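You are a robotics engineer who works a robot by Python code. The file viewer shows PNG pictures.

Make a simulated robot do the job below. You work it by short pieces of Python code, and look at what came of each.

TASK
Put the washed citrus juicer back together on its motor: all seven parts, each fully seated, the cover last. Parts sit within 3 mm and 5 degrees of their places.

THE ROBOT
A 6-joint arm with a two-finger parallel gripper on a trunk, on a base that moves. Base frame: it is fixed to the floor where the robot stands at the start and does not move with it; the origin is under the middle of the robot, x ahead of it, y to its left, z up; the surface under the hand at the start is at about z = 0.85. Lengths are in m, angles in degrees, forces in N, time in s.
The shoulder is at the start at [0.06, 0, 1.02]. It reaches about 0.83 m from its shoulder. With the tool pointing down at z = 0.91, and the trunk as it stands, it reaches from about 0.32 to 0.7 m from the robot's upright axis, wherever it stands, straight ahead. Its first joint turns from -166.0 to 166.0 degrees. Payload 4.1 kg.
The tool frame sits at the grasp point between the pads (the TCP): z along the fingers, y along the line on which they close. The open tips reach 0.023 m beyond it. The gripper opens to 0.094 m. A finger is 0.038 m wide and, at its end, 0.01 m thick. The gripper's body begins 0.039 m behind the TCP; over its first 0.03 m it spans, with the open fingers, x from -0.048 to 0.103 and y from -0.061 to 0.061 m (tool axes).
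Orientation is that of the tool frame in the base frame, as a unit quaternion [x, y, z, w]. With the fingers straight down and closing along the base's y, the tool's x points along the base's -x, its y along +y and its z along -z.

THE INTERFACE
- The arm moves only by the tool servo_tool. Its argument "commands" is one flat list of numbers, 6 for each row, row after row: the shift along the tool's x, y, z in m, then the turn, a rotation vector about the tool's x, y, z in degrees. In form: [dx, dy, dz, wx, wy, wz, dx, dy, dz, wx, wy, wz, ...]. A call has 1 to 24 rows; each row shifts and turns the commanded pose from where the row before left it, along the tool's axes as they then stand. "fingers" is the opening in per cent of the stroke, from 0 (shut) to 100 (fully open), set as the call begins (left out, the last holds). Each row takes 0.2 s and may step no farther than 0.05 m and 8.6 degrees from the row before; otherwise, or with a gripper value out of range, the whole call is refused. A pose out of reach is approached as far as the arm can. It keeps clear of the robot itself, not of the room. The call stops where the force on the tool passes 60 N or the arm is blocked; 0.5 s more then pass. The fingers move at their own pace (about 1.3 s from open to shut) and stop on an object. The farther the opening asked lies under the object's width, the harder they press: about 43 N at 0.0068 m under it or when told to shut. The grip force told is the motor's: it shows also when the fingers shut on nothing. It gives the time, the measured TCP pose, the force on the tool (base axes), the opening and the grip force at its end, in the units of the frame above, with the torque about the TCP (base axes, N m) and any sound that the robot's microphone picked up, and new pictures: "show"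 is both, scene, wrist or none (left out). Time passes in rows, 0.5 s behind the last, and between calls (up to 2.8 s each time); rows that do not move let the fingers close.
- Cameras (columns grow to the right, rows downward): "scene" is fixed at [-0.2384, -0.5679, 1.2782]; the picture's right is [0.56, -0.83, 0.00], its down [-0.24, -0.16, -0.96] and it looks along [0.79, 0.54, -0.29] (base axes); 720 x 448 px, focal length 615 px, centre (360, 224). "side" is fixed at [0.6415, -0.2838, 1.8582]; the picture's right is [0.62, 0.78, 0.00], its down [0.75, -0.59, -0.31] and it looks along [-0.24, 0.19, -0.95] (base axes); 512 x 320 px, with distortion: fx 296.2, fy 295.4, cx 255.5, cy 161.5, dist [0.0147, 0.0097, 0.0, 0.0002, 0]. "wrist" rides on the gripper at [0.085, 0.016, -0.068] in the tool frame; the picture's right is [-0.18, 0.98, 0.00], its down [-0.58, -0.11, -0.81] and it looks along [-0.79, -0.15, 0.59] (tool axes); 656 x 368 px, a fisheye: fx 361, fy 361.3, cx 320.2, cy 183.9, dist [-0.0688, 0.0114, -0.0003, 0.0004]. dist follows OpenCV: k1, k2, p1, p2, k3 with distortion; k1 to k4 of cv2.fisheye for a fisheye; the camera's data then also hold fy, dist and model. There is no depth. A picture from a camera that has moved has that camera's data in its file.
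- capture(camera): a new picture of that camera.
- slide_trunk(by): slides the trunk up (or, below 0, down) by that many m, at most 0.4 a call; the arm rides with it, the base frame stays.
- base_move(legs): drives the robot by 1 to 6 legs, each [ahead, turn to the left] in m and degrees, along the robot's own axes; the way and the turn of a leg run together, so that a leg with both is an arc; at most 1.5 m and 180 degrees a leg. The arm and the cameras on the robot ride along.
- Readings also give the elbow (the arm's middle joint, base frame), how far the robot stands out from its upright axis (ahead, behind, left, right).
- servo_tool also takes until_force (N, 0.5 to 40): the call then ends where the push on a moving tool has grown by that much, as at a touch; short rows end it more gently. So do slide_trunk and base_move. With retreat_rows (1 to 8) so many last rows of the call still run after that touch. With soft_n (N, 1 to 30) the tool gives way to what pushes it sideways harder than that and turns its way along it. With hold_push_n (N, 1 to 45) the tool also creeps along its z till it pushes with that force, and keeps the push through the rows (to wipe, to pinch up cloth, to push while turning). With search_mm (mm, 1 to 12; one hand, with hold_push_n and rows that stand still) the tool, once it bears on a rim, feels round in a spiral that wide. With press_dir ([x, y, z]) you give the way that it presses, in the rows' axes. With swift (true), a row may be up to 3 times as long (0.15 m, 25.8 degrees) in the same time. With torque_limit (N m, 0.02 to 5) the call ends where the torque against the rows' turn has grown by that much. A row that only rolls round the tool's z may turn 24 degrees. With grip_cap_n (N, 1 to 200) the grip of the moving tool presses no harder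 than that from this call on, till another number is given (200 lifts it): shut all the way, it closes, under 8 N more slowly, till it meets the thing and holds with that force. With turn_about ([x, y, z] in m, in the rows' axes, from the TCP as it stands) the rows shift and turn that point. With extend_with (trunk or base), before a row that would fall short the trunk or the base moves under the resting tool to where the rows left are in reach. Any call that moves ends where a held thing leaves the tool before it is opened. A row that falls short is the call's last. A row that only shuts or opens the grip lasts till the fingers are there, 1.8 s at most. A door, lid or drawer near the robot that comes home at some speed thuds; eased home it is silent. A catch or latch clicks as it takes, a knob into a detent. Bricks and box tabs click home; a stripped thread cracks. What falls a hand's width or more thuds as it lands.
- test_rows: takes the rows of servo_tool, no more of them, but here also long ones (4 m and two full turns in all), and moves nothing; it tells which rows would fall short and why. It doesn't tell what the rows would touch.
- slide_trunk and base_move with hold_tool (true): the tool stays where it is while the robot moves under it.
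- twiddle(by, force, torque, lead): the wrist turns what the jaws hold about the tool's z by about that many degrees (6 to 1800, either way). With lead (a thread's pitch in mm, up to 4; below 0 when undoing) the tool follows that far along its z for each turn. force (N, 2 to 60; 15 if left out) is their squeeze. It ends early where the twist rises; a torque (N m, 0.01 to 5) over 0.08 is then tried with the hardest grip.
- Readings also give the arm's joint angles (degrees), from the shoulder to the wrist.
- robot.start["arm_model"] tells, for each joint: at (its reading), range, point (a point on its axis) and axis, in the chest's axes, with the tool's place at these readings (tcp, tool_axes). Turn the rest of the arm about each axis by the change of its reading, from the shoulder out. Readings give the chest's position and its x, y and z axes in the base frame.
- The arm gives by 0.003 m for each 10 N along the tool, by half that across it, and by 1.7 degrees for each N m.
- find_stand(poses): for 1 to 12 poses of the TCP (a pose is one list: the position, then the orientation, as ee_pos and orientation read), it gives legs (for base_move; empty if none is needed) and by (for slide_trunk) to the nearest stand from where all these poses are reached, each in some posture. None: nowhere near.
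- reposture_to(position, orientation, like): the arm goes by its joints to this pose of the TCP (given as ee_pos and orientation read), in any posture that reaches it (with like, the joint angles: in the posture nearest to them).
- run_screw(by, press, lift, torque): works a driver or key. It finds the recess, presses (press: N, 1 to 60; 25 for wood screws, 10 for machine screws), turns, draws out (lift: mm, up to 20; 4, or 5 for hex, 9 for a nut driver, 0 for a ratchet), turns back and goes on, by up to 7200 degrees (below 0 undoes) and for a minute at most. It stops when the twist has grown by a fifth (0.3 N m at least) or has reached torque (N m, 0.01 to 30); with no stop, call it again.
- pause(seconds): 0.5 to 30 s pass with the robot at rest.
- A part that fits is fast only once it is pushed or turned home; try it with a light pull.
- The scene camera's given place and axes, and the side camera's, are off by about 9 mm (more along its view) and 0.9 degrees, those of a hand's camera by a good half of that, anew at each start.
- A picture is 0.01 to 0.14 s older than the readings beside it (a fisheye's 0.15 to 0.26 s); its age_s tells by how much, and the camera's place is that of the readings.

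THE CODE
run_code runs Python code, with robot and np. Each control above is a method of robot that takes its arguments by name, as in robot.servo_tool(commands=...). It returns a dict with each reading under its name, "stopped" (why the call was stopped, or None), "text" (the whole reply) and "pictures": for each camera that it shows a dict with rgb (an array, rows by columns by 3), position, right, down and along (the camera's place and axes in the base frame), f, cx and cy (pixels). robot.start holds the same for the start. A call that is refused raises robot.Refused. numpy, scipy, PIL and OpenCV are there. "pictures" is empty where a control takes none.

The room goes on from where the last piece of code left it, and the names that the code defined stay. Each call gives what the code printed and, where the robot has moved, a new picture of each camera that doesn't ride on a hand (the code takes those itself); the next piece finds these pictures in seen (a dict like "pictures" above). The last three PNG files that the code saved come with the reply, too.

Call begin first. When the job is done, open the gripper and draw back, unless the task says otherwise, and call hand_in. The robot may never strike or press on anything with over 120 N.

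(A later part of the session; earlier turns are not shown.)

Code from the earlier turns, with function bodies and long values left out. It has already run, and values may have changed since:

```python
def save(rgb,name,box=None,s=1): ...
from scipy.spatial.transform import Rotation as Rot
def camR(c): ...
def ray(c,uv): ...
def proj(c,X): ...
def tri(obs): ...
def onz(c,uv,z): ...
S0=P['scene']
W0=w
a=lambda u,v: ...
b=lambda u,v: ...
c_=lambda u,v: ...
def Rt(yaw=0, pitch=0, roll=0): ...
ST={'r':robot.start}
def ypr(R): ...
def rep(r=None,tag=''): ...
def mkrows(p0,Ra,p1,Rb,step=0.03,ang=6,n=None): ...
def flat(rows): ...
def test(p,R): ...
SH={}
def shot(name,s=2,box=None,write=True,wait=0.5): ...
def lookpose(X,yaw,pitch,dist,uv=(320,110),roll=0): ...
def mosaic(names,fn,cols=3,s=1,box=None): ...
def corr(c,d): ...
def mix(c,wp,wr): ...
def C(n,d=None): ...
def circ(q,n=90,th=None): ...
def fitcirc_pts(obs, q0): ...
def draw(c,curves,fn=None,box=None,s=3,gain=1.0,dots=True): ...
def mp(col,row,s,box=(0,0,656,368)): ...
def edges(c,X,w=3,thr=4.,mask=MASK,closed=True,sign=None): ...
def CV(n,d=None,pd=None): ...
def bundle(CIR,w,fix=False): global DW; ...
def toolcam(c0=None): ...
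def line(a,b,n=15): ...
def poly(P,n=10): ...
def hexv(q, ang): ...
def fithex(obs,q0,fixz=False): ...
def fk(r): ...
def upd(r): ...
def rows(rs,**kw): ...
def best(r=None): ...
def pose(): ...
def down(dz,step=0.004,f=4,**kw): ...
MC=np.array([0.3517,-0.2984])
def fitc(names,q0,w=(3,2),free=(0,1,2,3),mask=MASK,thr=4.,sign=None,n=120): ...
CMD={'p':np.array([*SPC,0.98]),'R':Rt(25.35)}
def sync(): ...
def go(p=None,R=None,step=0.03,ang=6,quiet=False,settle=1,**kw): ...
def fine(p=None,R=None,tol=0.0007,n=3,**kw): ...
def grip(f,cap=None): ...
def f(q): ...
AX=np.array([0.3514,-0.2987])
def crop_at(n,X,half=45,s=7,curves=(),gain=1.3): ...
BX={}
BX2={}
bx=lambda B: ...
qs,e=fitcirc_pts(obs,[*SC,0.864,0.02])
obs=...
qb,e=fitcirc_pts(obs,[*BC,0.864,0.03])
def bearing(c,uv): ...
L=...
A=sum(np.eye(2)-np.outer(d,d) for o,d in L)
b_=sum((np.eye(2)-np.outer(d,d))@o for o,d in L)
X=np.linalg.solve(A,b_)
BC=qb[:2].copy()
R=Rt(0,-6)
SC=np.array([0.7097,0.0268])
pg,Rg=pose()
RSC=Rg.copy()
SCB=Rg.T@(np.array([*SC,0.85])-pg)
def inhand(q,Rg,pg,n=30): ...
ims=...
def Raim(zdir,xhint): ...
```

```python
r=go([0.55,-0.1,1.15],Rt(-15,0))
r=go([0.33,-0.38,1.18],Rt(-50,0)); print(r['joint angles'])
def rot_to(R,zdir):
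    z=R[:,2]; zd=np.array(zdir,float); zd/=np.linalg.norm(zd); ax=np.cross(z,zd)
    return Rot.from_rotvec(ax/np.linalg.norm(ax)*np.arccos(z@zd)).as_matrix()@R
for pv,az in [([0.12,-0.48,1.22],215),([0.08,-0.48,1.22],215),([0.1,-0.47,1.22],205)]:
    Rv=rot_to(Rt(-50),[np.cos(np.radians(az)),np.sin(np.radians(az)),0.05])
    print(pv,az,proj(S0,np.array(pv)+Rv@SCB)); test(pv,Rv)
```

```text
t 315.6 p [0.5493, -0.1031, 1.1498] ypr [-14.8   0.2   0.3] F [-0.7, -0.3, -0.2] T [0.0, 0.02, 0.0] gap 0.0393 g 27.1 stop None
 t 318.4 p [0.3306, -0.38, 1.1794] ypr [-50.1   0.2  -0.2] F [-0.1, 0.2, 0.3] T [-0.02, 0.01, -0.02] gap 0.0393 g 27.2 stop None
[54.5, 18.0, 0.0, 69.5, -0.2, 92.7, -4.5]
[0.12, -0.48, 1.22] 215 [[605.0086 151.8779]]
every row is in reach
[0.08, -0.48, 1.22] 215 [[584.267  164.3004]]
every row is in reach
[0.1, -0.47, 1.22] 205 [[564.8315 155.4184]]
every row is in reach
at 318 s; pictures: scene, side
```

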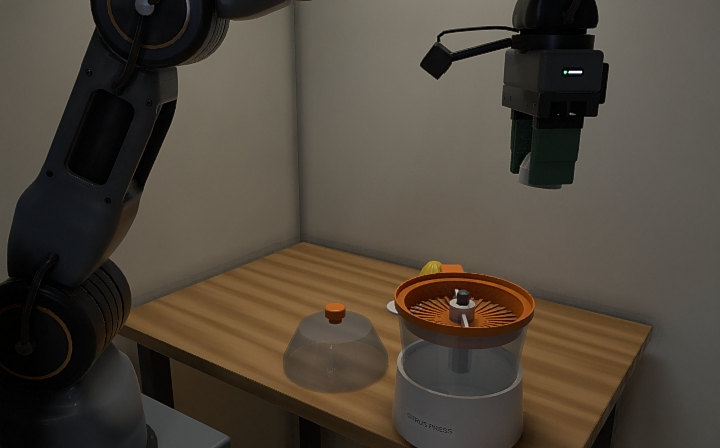

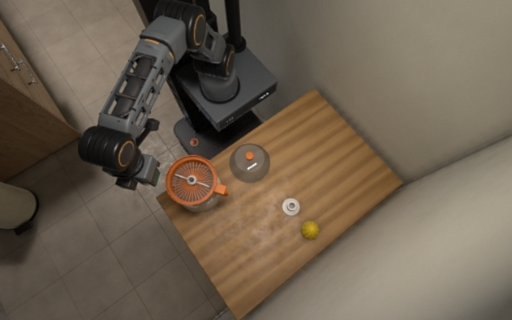

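```python
pv=np.array([0.07,-0.47,1.22]); az=205
Rv=rot_to(Rt(-50),[np.cos(np.radians(az)),np.sin(np.radians(az)),0.2]); test(pv,Rv)
r=go(pv,Rv,step=0.02,ang=5); upd(robot.pause(seconds=0.5))
s=robot.capture(camera='scene')['pictures']['scene']; s['p'],s['R']=pose(); SH['un0']=s
u,v=proj(s,s['p']+s['R']@SCB)[0].round().astype(int); BU=(u-60,v-60,u+60,v+60); print(BU)
draw(s,[],'a.png',box=BU,s=8,gain=2.0);
```

```text
every row is in reach
 t 323.3 p [0.0732, -0.4707, 1.2221] ypr [ -68.2   14.5 -101.6] F [0.1, 0.4, -0.6] T [-0.03, 0.02, -0.01] gap 0.0393 g 27.5 stop None
(np.int64(489), np.int64(92), np.int64(609), np.int64(212))
at 324 s; pictures: scene, side, a.png
```

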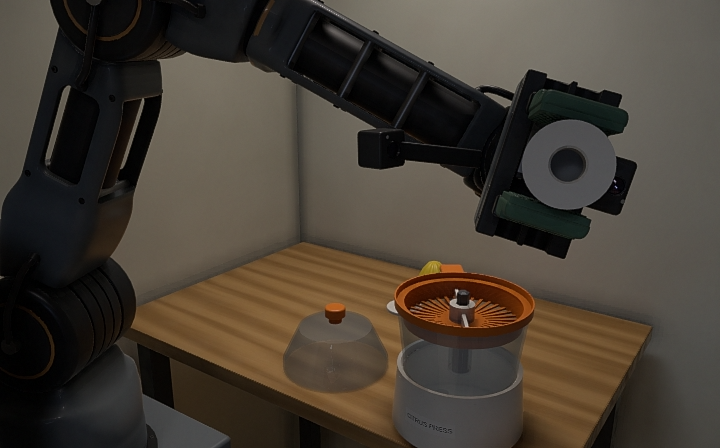

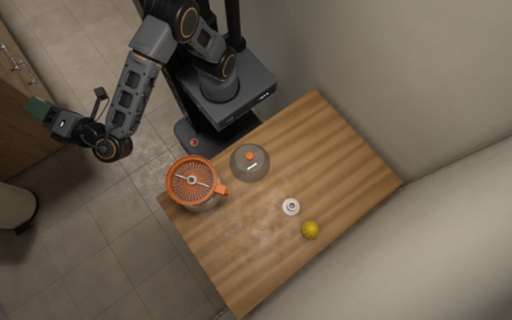

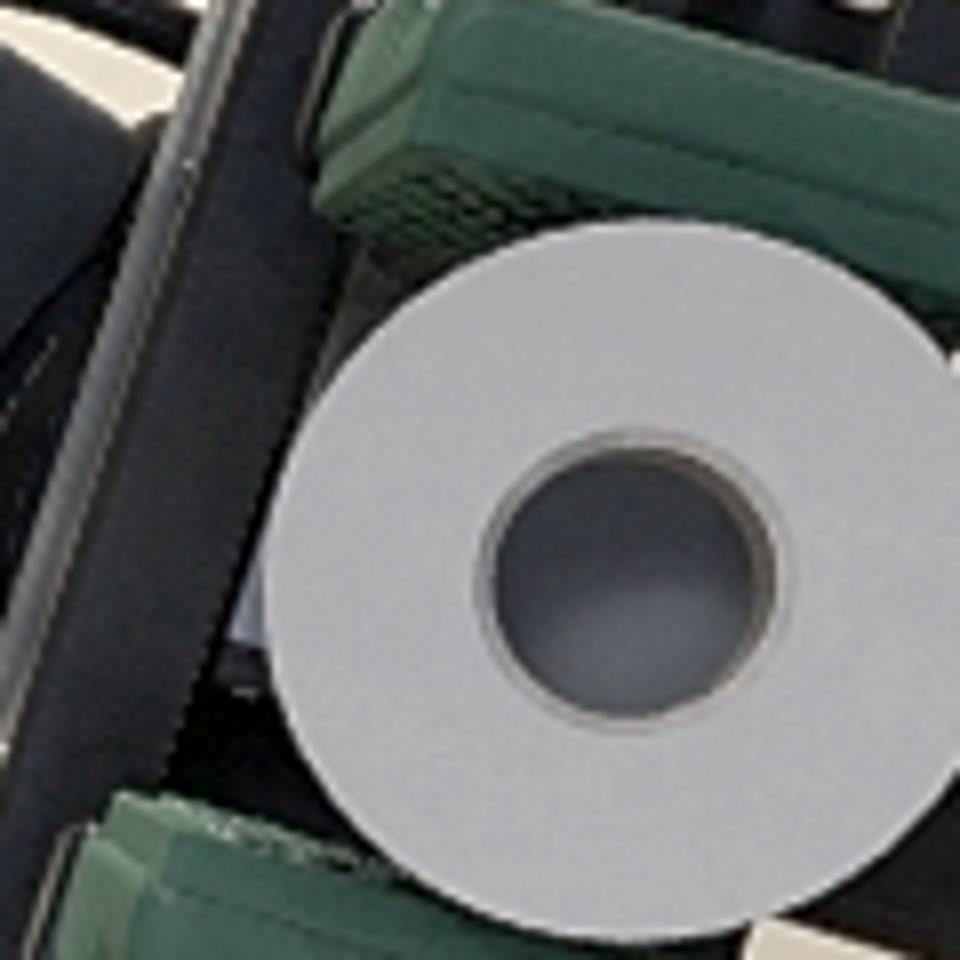

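```python
r=go([0.33,-0.38,1.18],Rt(-50,0),step=0.02,ang=5)
Rz=lambda a:Rot.from_euler('z',a,degrees=True).as_matrix()
R=Rz(-25)@RSC
SPT=np.array([0.3513,-0.2989])
r=go(np.array([*SPT,1.08])-R@SCB,R,step=0.015)
r=go(np.array([*SPT,1.045])-R@SCB,R,step=0.006); fine()
c=shot('sg3',write=False); cc=CV('sg3'); p,Rr=pose(); b_=p+Rr@SCB; print(b_)
draw(cc,[poly(hexv([*SPT,1.0125,0.0069],2.3),3),circ([*SPT,1.0018,0.014],24),circ([*b_,0.02],30),circ([*(b_+[0,0,0.0145]),0.02],30)],'a.png',s=5,box=(220,0,420,220),gain=1.5)
s=robot.capture(camera='scene')['pictures']['scene']; save(s['rgb'],'b.png',(400,220,530,340),7)
```

```text
t 328.4 p [0.3322, -0.3807, 1.1795] ypr [-50.1   0.    0. ] F [0.4, -0.4, 0.0] T [-0.01, 0.02, -0.03] gap 0.0393 g 26.6 stop None
 t 330.3 p [0.3507, -0.2978, 1.1077] ypr [-25.   -6.    0.1] F [0.5, 0.2, 0.3] T [0.0, 0.01, -0.01] gap 0.0393 g 27.4 stop None
 t 331.8 p [0.3498, -0.2981, 1.0735] ypr [-25.1  -5.8   0.1] F [1.4, 0.9, -0.1] T [0.01, -0.01, -0.02] gap 0.0393 g 26.7 stop None
  fine err mm [ 0.3 -0.1  0.4] ypr [-25.   -5.9   0.1]
[ 0.3516 -0.2991  1.0454]
at 333 s; pictures: scene, side, a.png, b.png
```

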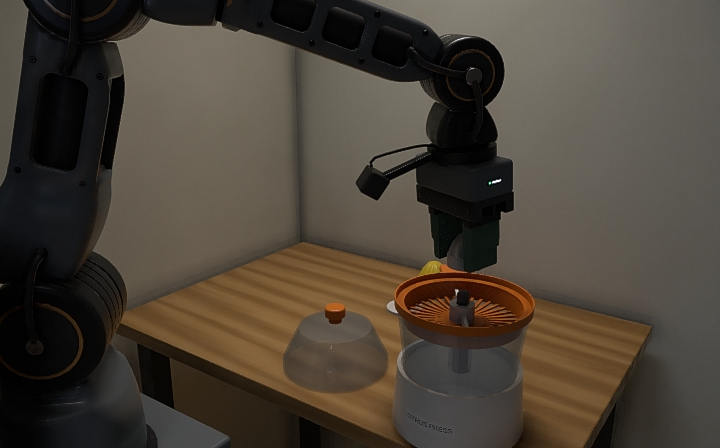

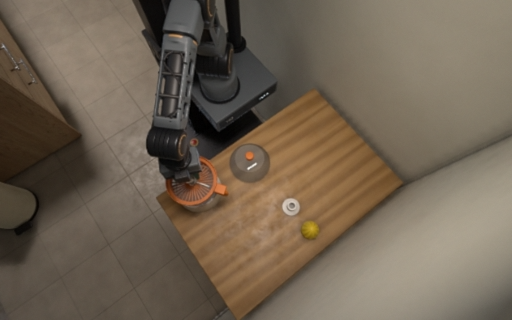

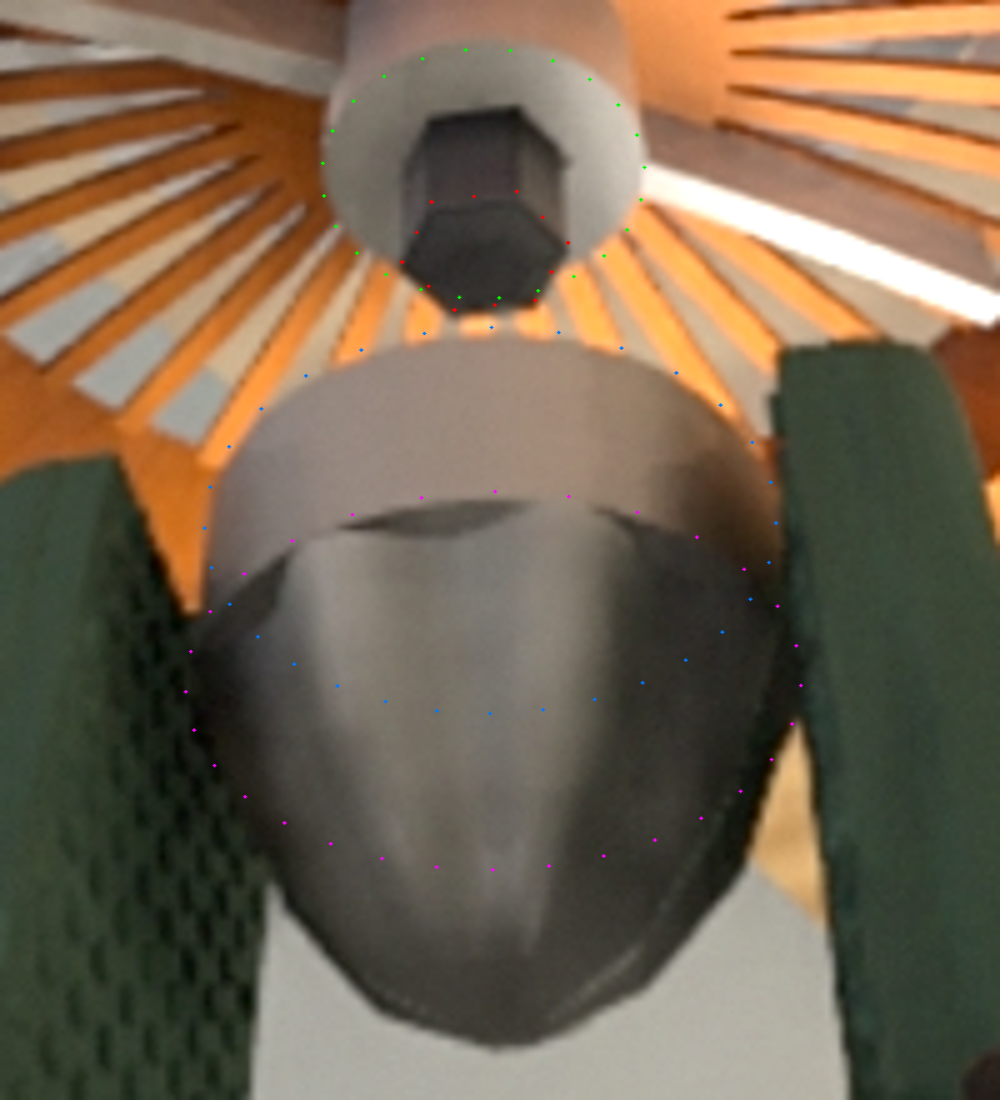

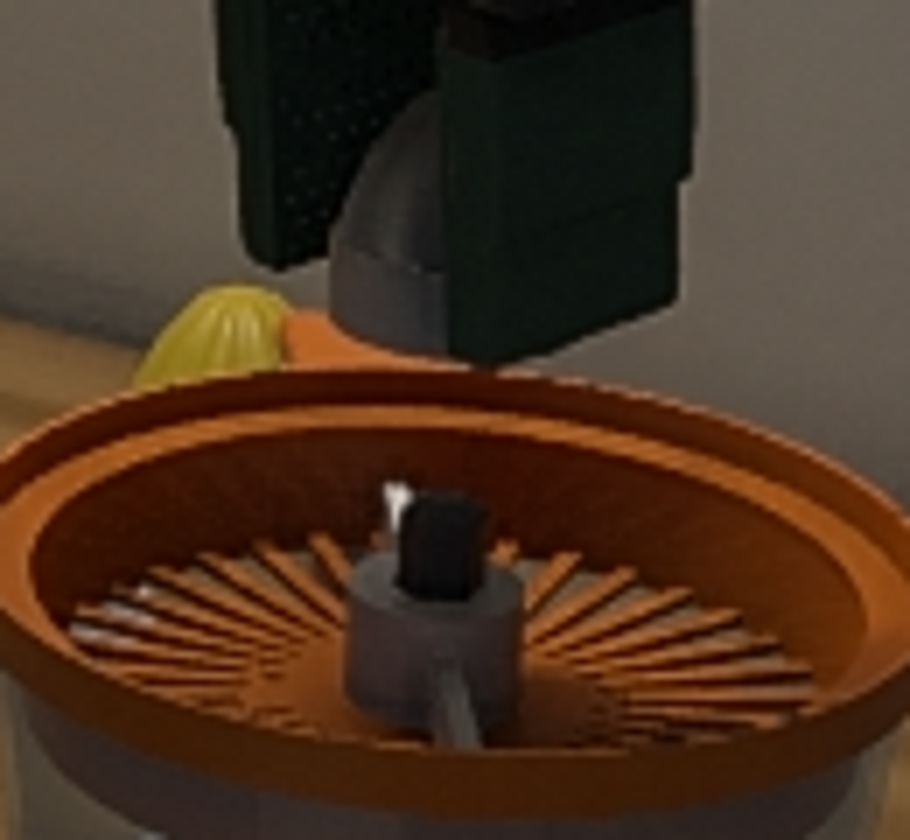

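```python
r=go(np.array([*SPT,1.021])-R@SCB,R,step=0.003,until_force=3); fine(until_force=3,tol=0.0008)
r=go(np.array([*SPT,0.998])-R@SCB,R,step=0.001,until_force=4)
c=shot('sg4',write=False); rep(); cc=CV('sg4'); p,Rr=pose(); b_=p+Rr@SCB; print(b_)
draw(cc,[],'a.png',s=5,box=(220,0,420,220),gain=1.5)
s=robot.capture(camera='scene')['pictures']['scene']; save(s['rgb'],'b.png',(400,220,530,340),7)
```

```text
t 335.1 p [0.3516, -0.299, 1.0486] ypr [-25.1  -5.8   0.1] F [-1.1, 0.1, -0.6] T [0.01, -0.02, 0.0] gap 0.0393 g 27.2 stop None
  fine err mm [-1.   0.1  0.1] ypr [-25.   -5.9   0.1]
 t 342.8 p [0.3493, -0.2974, 1.0299] ypr [-25.   -6.1   0.2] F [0.9, 0.2, 1.5] T [-0.04, -0.04, -0.03] gap 0.0393 g 27.0 stop stopped in row 23: the force on the tool changed by as much as was asked; the commanded pose now lies on the row's line, as far along as the tool got
   >> heard: snap
 t 343.3 p [0.3493, -0.2974, 1.0299] ypr [-25.   -6.1   0.2] F [0.8, -0.6, 2.5] T [-0.03, -0.03, 0.03] gap 0.0393 g 26.6 stop None
[ 0.3512 -0.2984  1.0015]
at 343 s; pictures: scene, side, a.png, b.png
```

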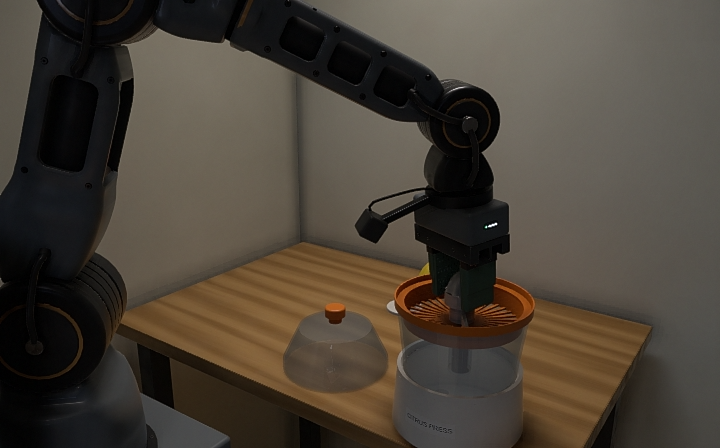

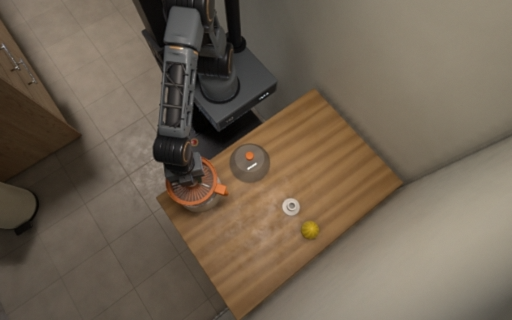

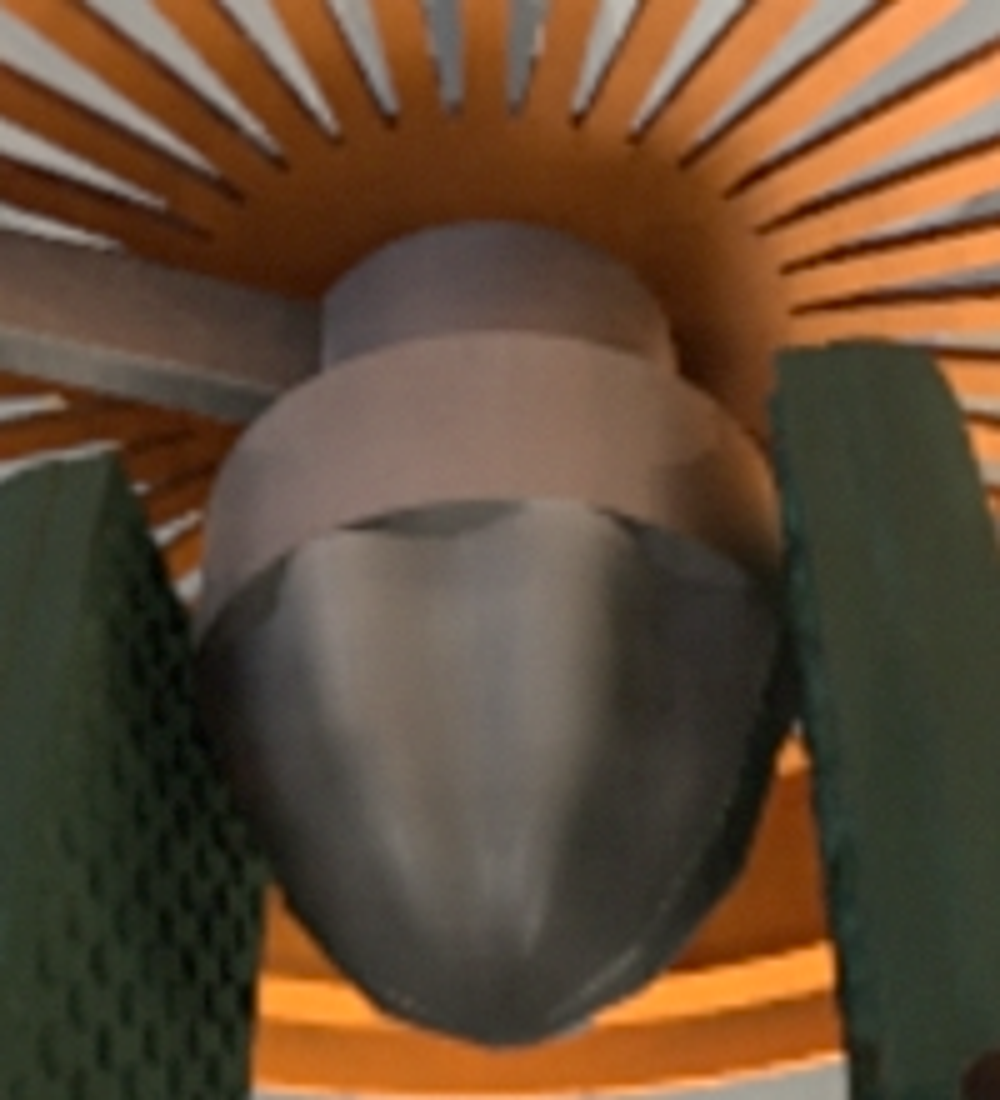

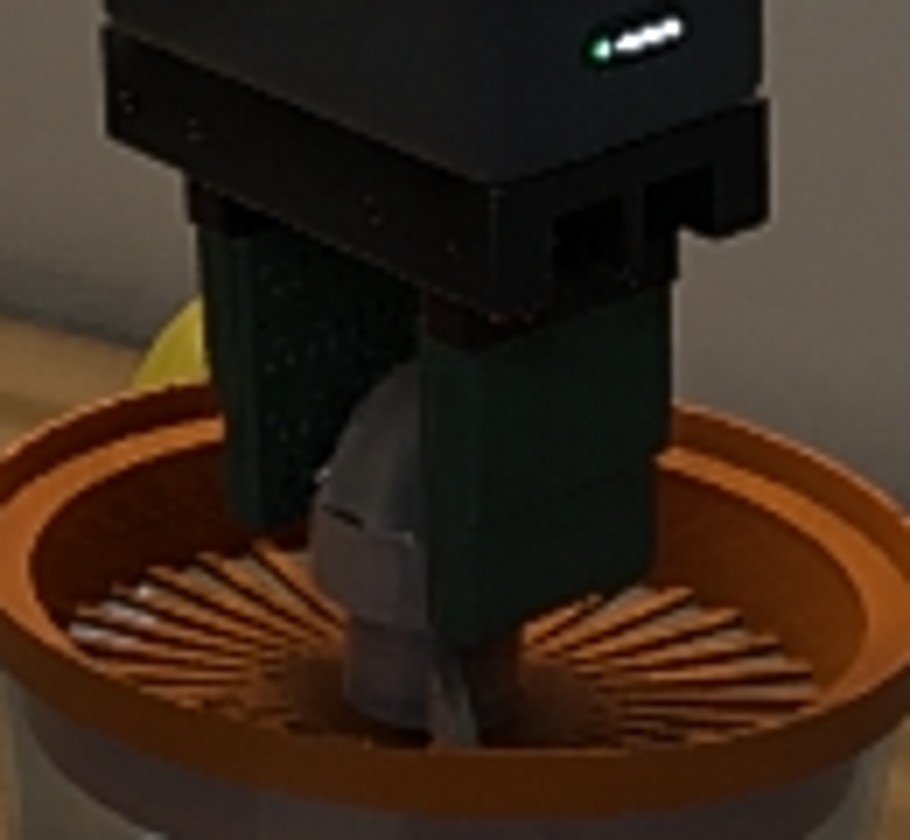

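```python
p0=CMD['p'].copy()
r=go(p0+[0,0,-0.004],R,step=0.0005,until_force=7); p,Rr=pose(); print(p+Rr@SCB)
s0=robot.capture(camera='scene')['pictures']['scene']; c0=shot('sg5',write=False)
r=go(p0+[0,0,0.0035],R,step=0.001,until_force=4); p,Rr=pose(); print(p+Rr@SCB)
c1=shot('sg6',write=False); s1=robot.capture(camera='scene')['pictures']['scene']
r=go(p0+[0,0,-0.004],R,step=0.0007,until_force=5); p,Rr=pose(); print(p+Rr@SCB)
c2=shot('sg7',write=False); s2=robot.capture(camera='scene')['pictures']['scene']
mosaic([draw(s,[],box=(425,270,500,385),s=8,gain=1.8) for s in(s0,s1,s2)],'a.png',cols=3)
mosaic([draw(s,[],box=(260,20,380,130),s=5,gain=1.5) for s in(c0,c1,c2)],'b.png',cols=3)
```

```text
t 345.4 p [0.3499, -0.2969, 1.0301] ypr [-24.9  -5.6   0.1] F [-0.1, -0.4, 0.9] T [0.04, 0.0, -0.01] gap 0.0393 g 27.5 stop stopped in row 8: the force on the tool changed by as much as was asked; the commanded pose now lies on the row's line, as far along as the tool got
[ 0.3516 -0.2981  1.0016]
 t 347.1 p [0.3505, -0.2972, 1.0325] ypr [-24.9  -5.6  -0. ] F [0.1, 0.3, -0.7] T [-0.02, 0.02, 0.02] gap 0.0393 g 27.4 stop None
[ 0.352  -0.2986  1.0045]
 t 349.9 p [0.3508, -0.2976, 1.0303] ypr [-25.   -5.6   0.2] F [0.5, -0.2, 0.6] T [0.01, -0.01, 0.0] gap 0.0393 g 27.6 stop stopped in row 9: the force on the tool changed by as much as was asked; the commanded pose now lies on the row's line, as far along as the tool got
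[ 0.352  -0.2986  1.0017]
at 350 s; pictures: scene, side, a.png, b.png
```

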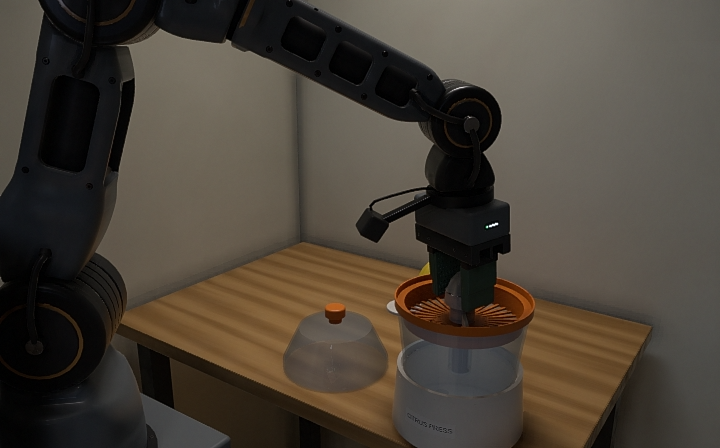

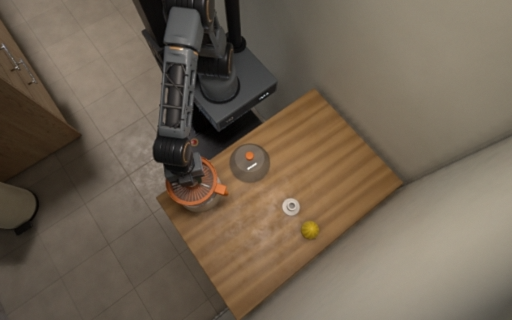

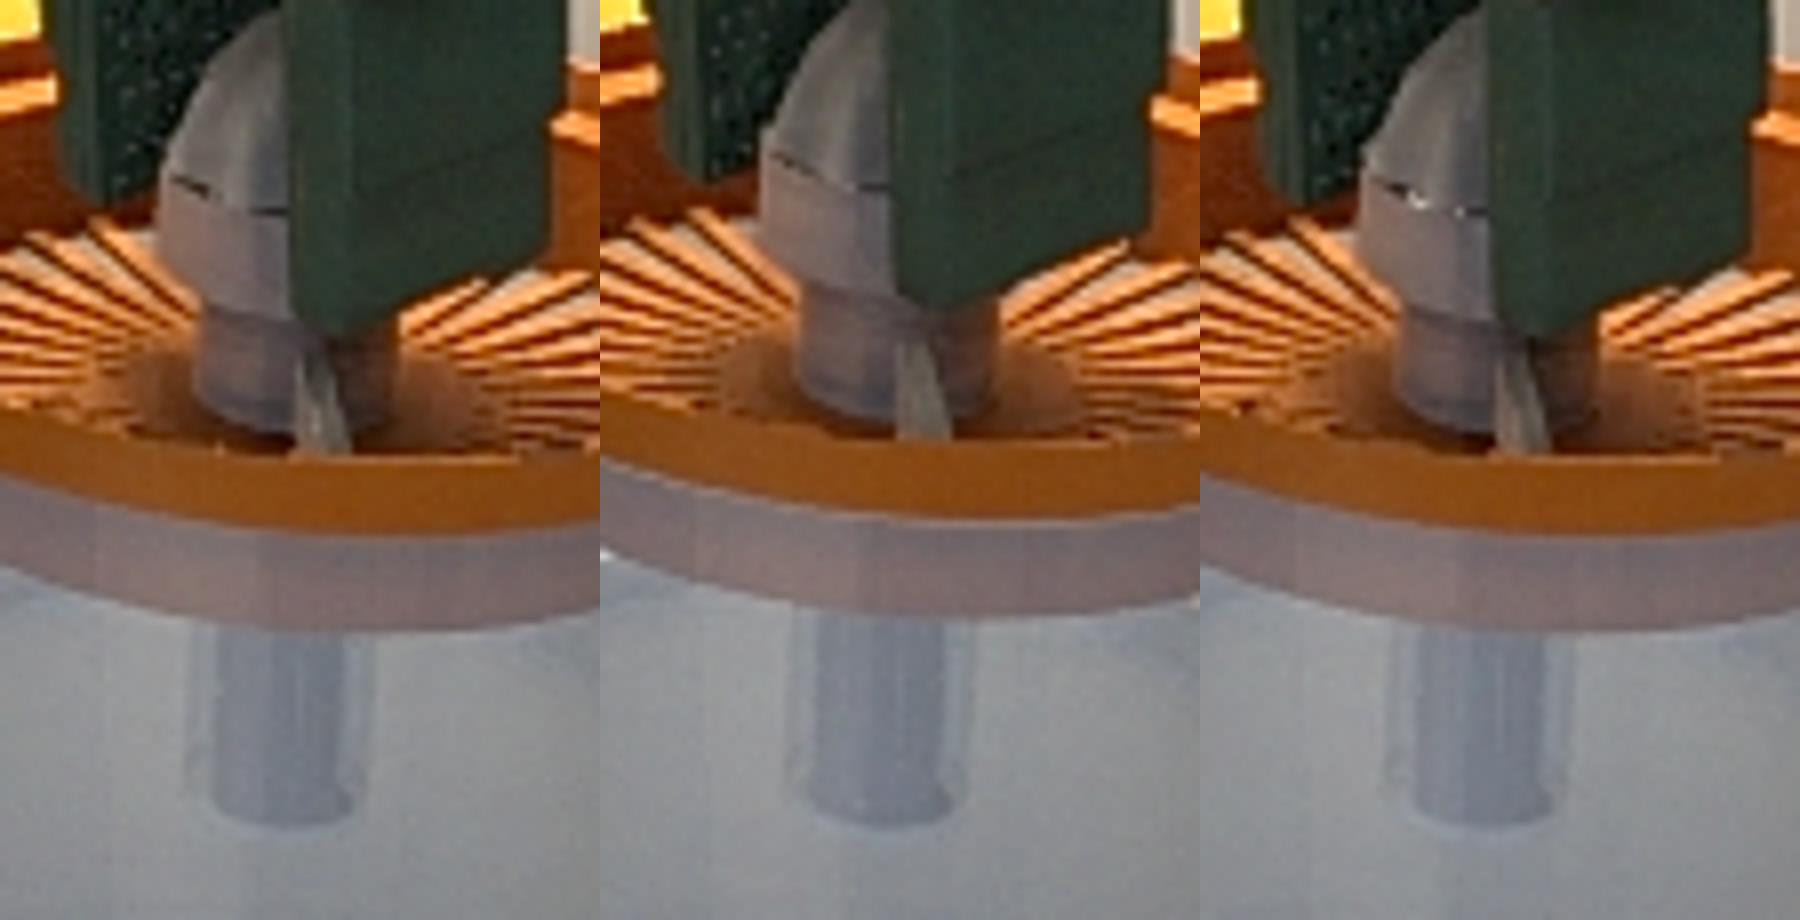

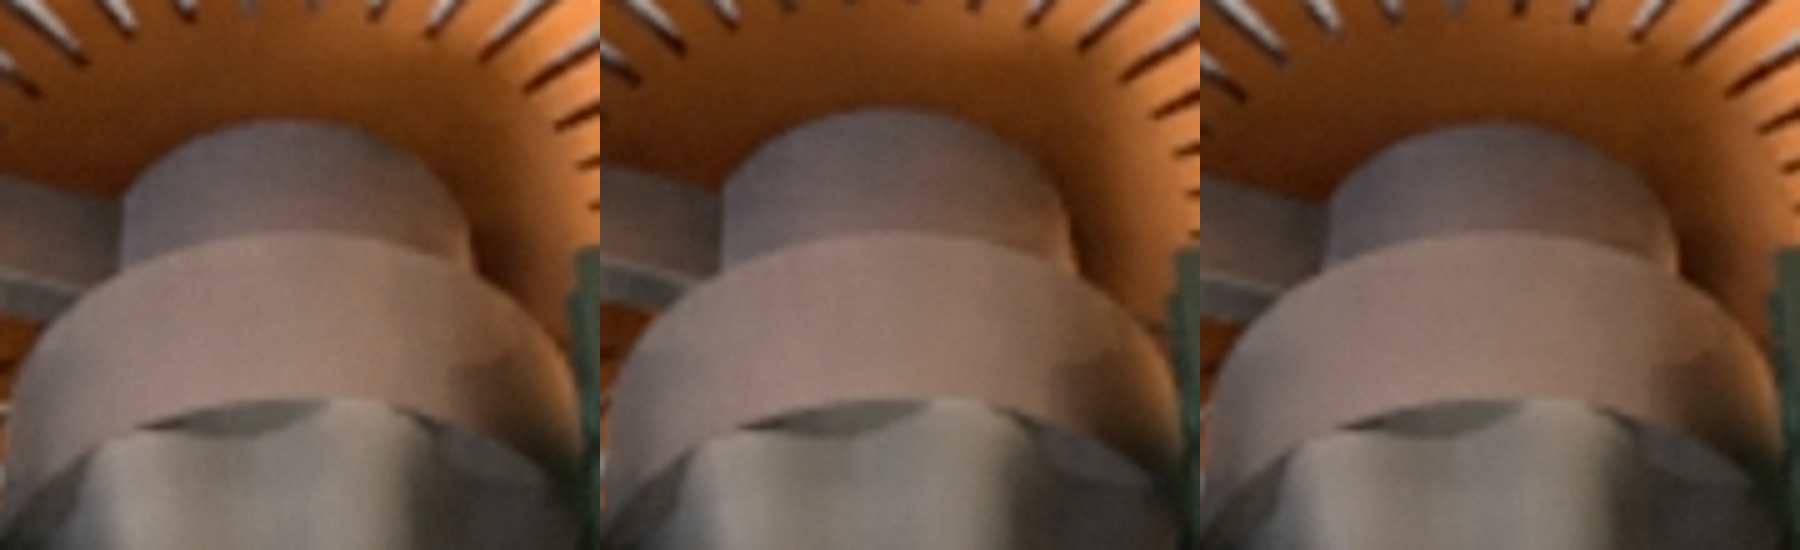

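```python
grip(62)
r=go(CMD['p']+[0,0,0.065],step=0.008)
grip(100)
p,R=lookpose([*MC,1.015],-20,20,0.19); r=go(p,R); shot('v0',write=False)
p,R=lookpose([*MC,1.015],40,10,0.19); r=go(p,R,ang=8); shot('v1',write=False)
print('ledge',fitc(['v0','v1'],[*AX,1.001,0.0653],free=(0,1,2)))
ims=[draw(CV(n),[circ([*SPT,1.0165,0.02],30)],s=6,box=(250,40,400,190),gain=1.3) for n in ['v0','v1']]
mosaic(ims,'a.png',cols=2)
r=go([0.45,-0.22,1.11],Rt(10,0))
R=Rt(0,-3)
r=go([0.64,-0.092,1.0],R)
r=go([0.675,-0.092,0.945],R,step=0.01); shot('bc0',write=False)
r=go([0.684,-0.092,0.935],R,step=0.005); fine(); shot('bc1',write=False); print(ST['r']['stands out'])
ims=[draw(CV(n),[circ([*BC,0.867,0.0293],30),circ([*BC,0.85,0.0293],30)],s=4.5,box=(220,0,420,220),gain=1.6) for n in ['bc0','bc1']]
mosaic(ims,'b.png',cols=2)
```

```text
grip t 351.7 p [0.3508, -0.2976, 1.0303] ypr [-24.6  -5.7   0.2] F [0.6, -0.4, -0.5] T [0.01, -0.01, 0.05] gap 0.0585 g 0.2 stop None
 t 353.9 p [0.3492, -0.2989, 1.0937] ypr [-24.6  -5.7   0.2] F [-0.6, -0.4, -1.0] T [0.02, 0.0, 0.06] gap 0.0585 g 0.1 stop None
grip t 355.6 p [0.3493, -0.299, 1.0937] ypr [-24.6  -5.7   0.2] F [-0.1, 0.1, 0.0] T [0.03, -0.03, 0.01] gap 0.094 g 0.1 stop None
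 t 357.0 p [0.3418, -0.2876, 1.0978] ypr [-20.   19.8  -0.4] F [-0.9, 0.1, -0.4] T [0.03, 0.02, 0.01] gap 0.094 g 0.1 stop None
 t 359.4 p [0.3249, -0.3097, 1.0943] ypr [40.5  9.9 -0.3] F [-0.1, -0.1, -0.8] T [0.01, -0.01, 0.02] gap 0.094 g 0.1 stop None
ledge (array([ 0.3524, -0.2995,  1.0005,  0.0653]), 0.4, 196)
 t 361.8 p [0.4476, -0.22, 1.1095] ypr [10.2  0.1 -0.2] F [0.0, 0.2, -0.5] T [-0.03, 0.03, -0.04] gap 0.094 g 0.1 stop None
 t 364.0 p [0.6368, -0.0927, 1.0004] ypr [ 0.5 -2.7 -0. ] F [0.2, -0.5, -0.2] T [-0.02, 0.0, -0.01] gap 0.094 g 0.0 stop None
 t 365.9 p [0.6699, -0.0892, 0.9454] ypr [ 0.5 -2.7 -0. ] F [-1.2, -0.7, 0.1] T [0.04, -0.01, -0.01] gap 0.094 g 0.0 stop None
 t 367.3 p [0.6818, -0.0912, 0.9341] ypr [ 0.5 -2.7 -0. ] F [-0.7, -0.5, 1.2] T [-0.02, 0.0, 0.01] gap 0.094 g 0.1 stop None
  fine err mm [ 0.3 -0.8 -0.2] ypr [-0.1 -2.8  0. ]
[0.731, 0.255, 0.269, 0.268]
at 370 s; pictures: scene, side, a.png, b.png
```

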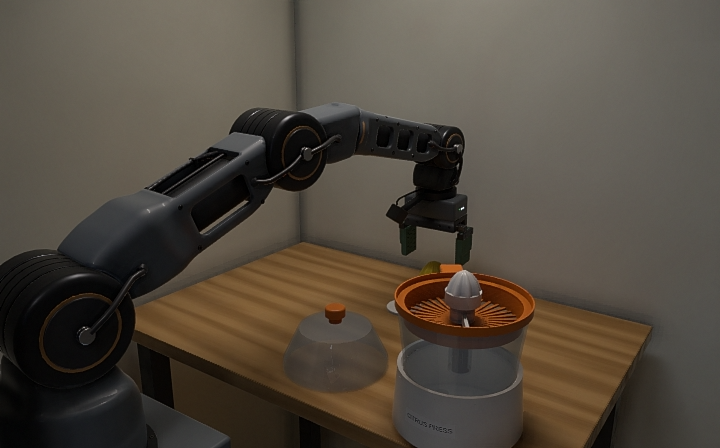

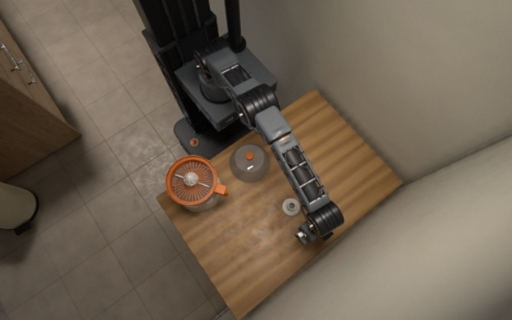

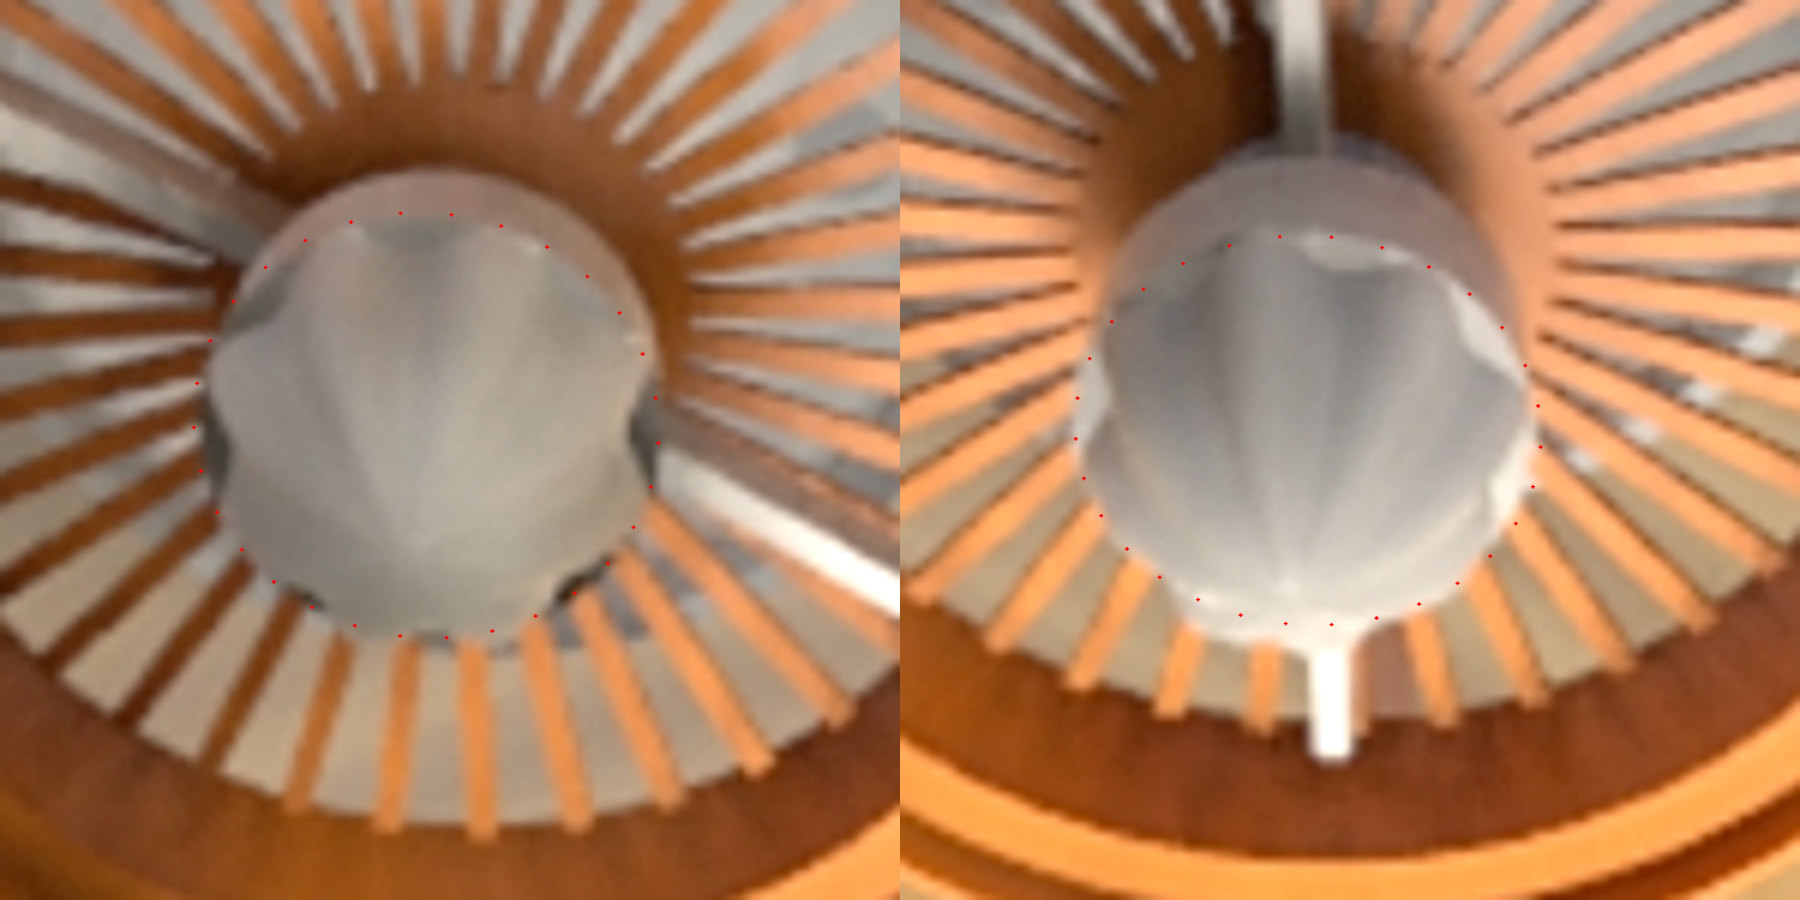

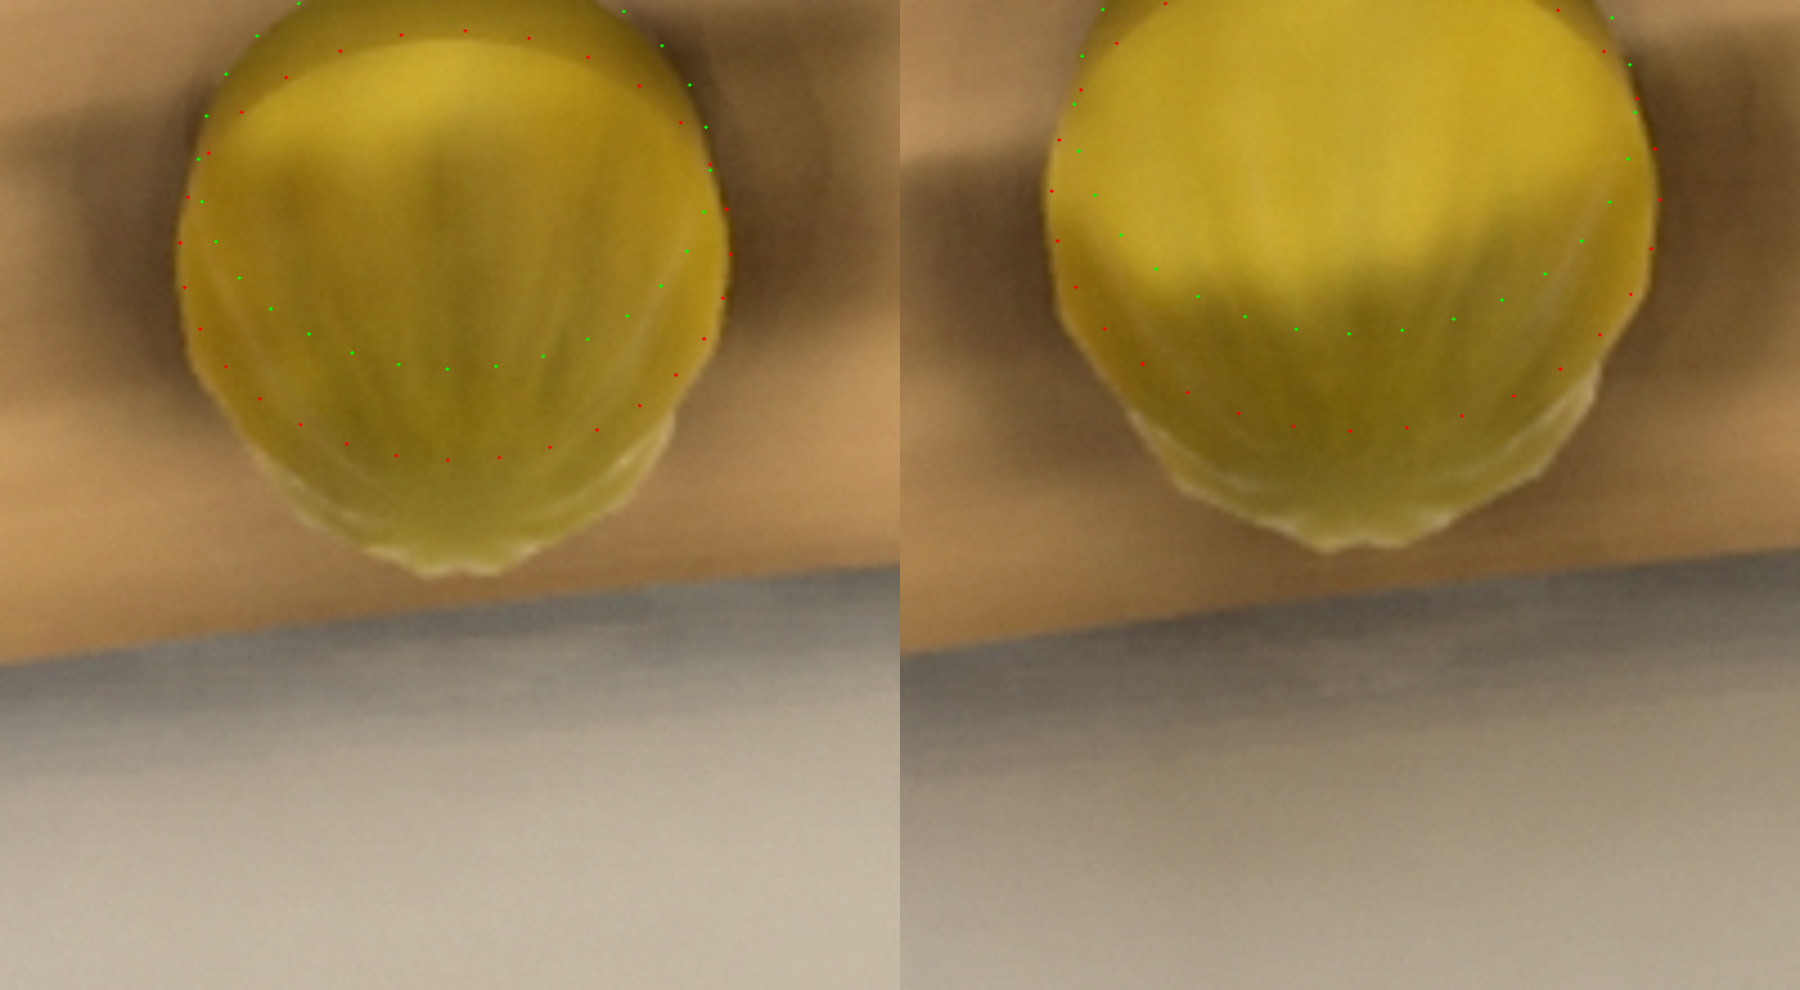

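```python
BC=np.array([0.6868,-0.092]); R=Rt(0,-1)
r=go([BC[0]-0.0003,BC[1],0.8775],R,step=0.004,until_force=4); fine(until_force=4)
grip(0,30)
c=shot('bg1',write=False); pg,Rg=pose(); RBC=Rg.copy(); BCB=Rg.T@(np.array([*BC,0.85])-pg); print(BCB, ST['r']['stands out'])
r=go([0.682,-0.092,0.91],R,step=0.005)
r=go([0.65,-0.092,0.98],R,step=0.015)
c=shot('bg2',write=False)
ims=[draw(toolcam(SH[n]),[inhand([*BC,0.867,0.0293],Rg,pg),inhand([*BC,0.85,0.0293],Rg,pg)],s=4,box=(200,20,440,270),gain=1.6) for n in ['bg1','bg2']]
mosaic(ims,'b.png',cols=2)
if ST['r']['finger_gap']>0.055:
    r=go([0.55,-0.13,1.15],Rt(-15,0))
    r=go([0.33,-0.38,1.18],Rt(-50,0))
    r=go(pv,Rv,step=0.02,ang=5); upd(robot.pause(seconds=0.5))
    s=robot.capture(camera='scene')['pictures']['scene']; s['p'],s['R']=pose(); SH['un1']=s
    draw(s,[],'a.png',box=(480,75,660,255),s=6,gain=2.0)
```

```text
t 373.3 p [0.6868, -0.0942, 0.8764] ypr [ 0.2 -1.1 -0. ] F [0.3, -0.4, -0.3] T [-0.02, -0.01, 0.01] gap 0.094 g 0.0 stop None
  fine err mm [-0.3 -0.4  0.2] ypr [-0.2 -1.2 -0.1]
grip t 377.8 p [0.6869, -0.0925, 0.8774] ypr [-0.2 -1.1 -0.1] F [-0.5, 0.4, 0.2] T [0.01, 0.02, 0.02] gap 0.0583 g 28.6 stop None
[0.0001 0.0004 0.0271] [0.734, 0.255, 0.269, 0.268]
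 t 380.1 p [0.6822, -0.0909, 0.9096] ypr [-0.1 -1.1 -0.1] F [-0.4, -0.3, 0.5] T [-0.02, -0.02, -0.01] gap 0.0583 g 28.5 stop None
 t 381.7 p [0.6491, -0.0932, 0.9804] ypr [-0.3 -1.3  0. ] F [-0.9, 0.0, 0.1] T [-0.01, 0.03, 0.03] gap 0.0583 g 29.2 stop None
 t 384.1 p [0.5506, -0.1279, 1.1504] ypr [-15.2  -0.1   0.1] F [-0.1, -0.1, -0.3] T [-0.01, -0.01, 0.01] gap 0.0583 g 28.7 stop None
 t 387.1 p [0.328, -0.3813, 1.1803] ypr [-50.2   0.1   0.3] F [0.7, 0.5, -0.4] T [0.03, -0.04, -0.01] gap 0.0583 g 29.0 stop None
 t 391.7 p [0.0677, -0.4687, 1.2187] ypr [ -68.1   14.5 -101.8] F [-0.3, -0.2, -0.4] T [0.0, -0.01, -0.02] gap 0.0583 g 28.6 stop None
at 392 s; pictures: scene, side, b.png, a.png
```

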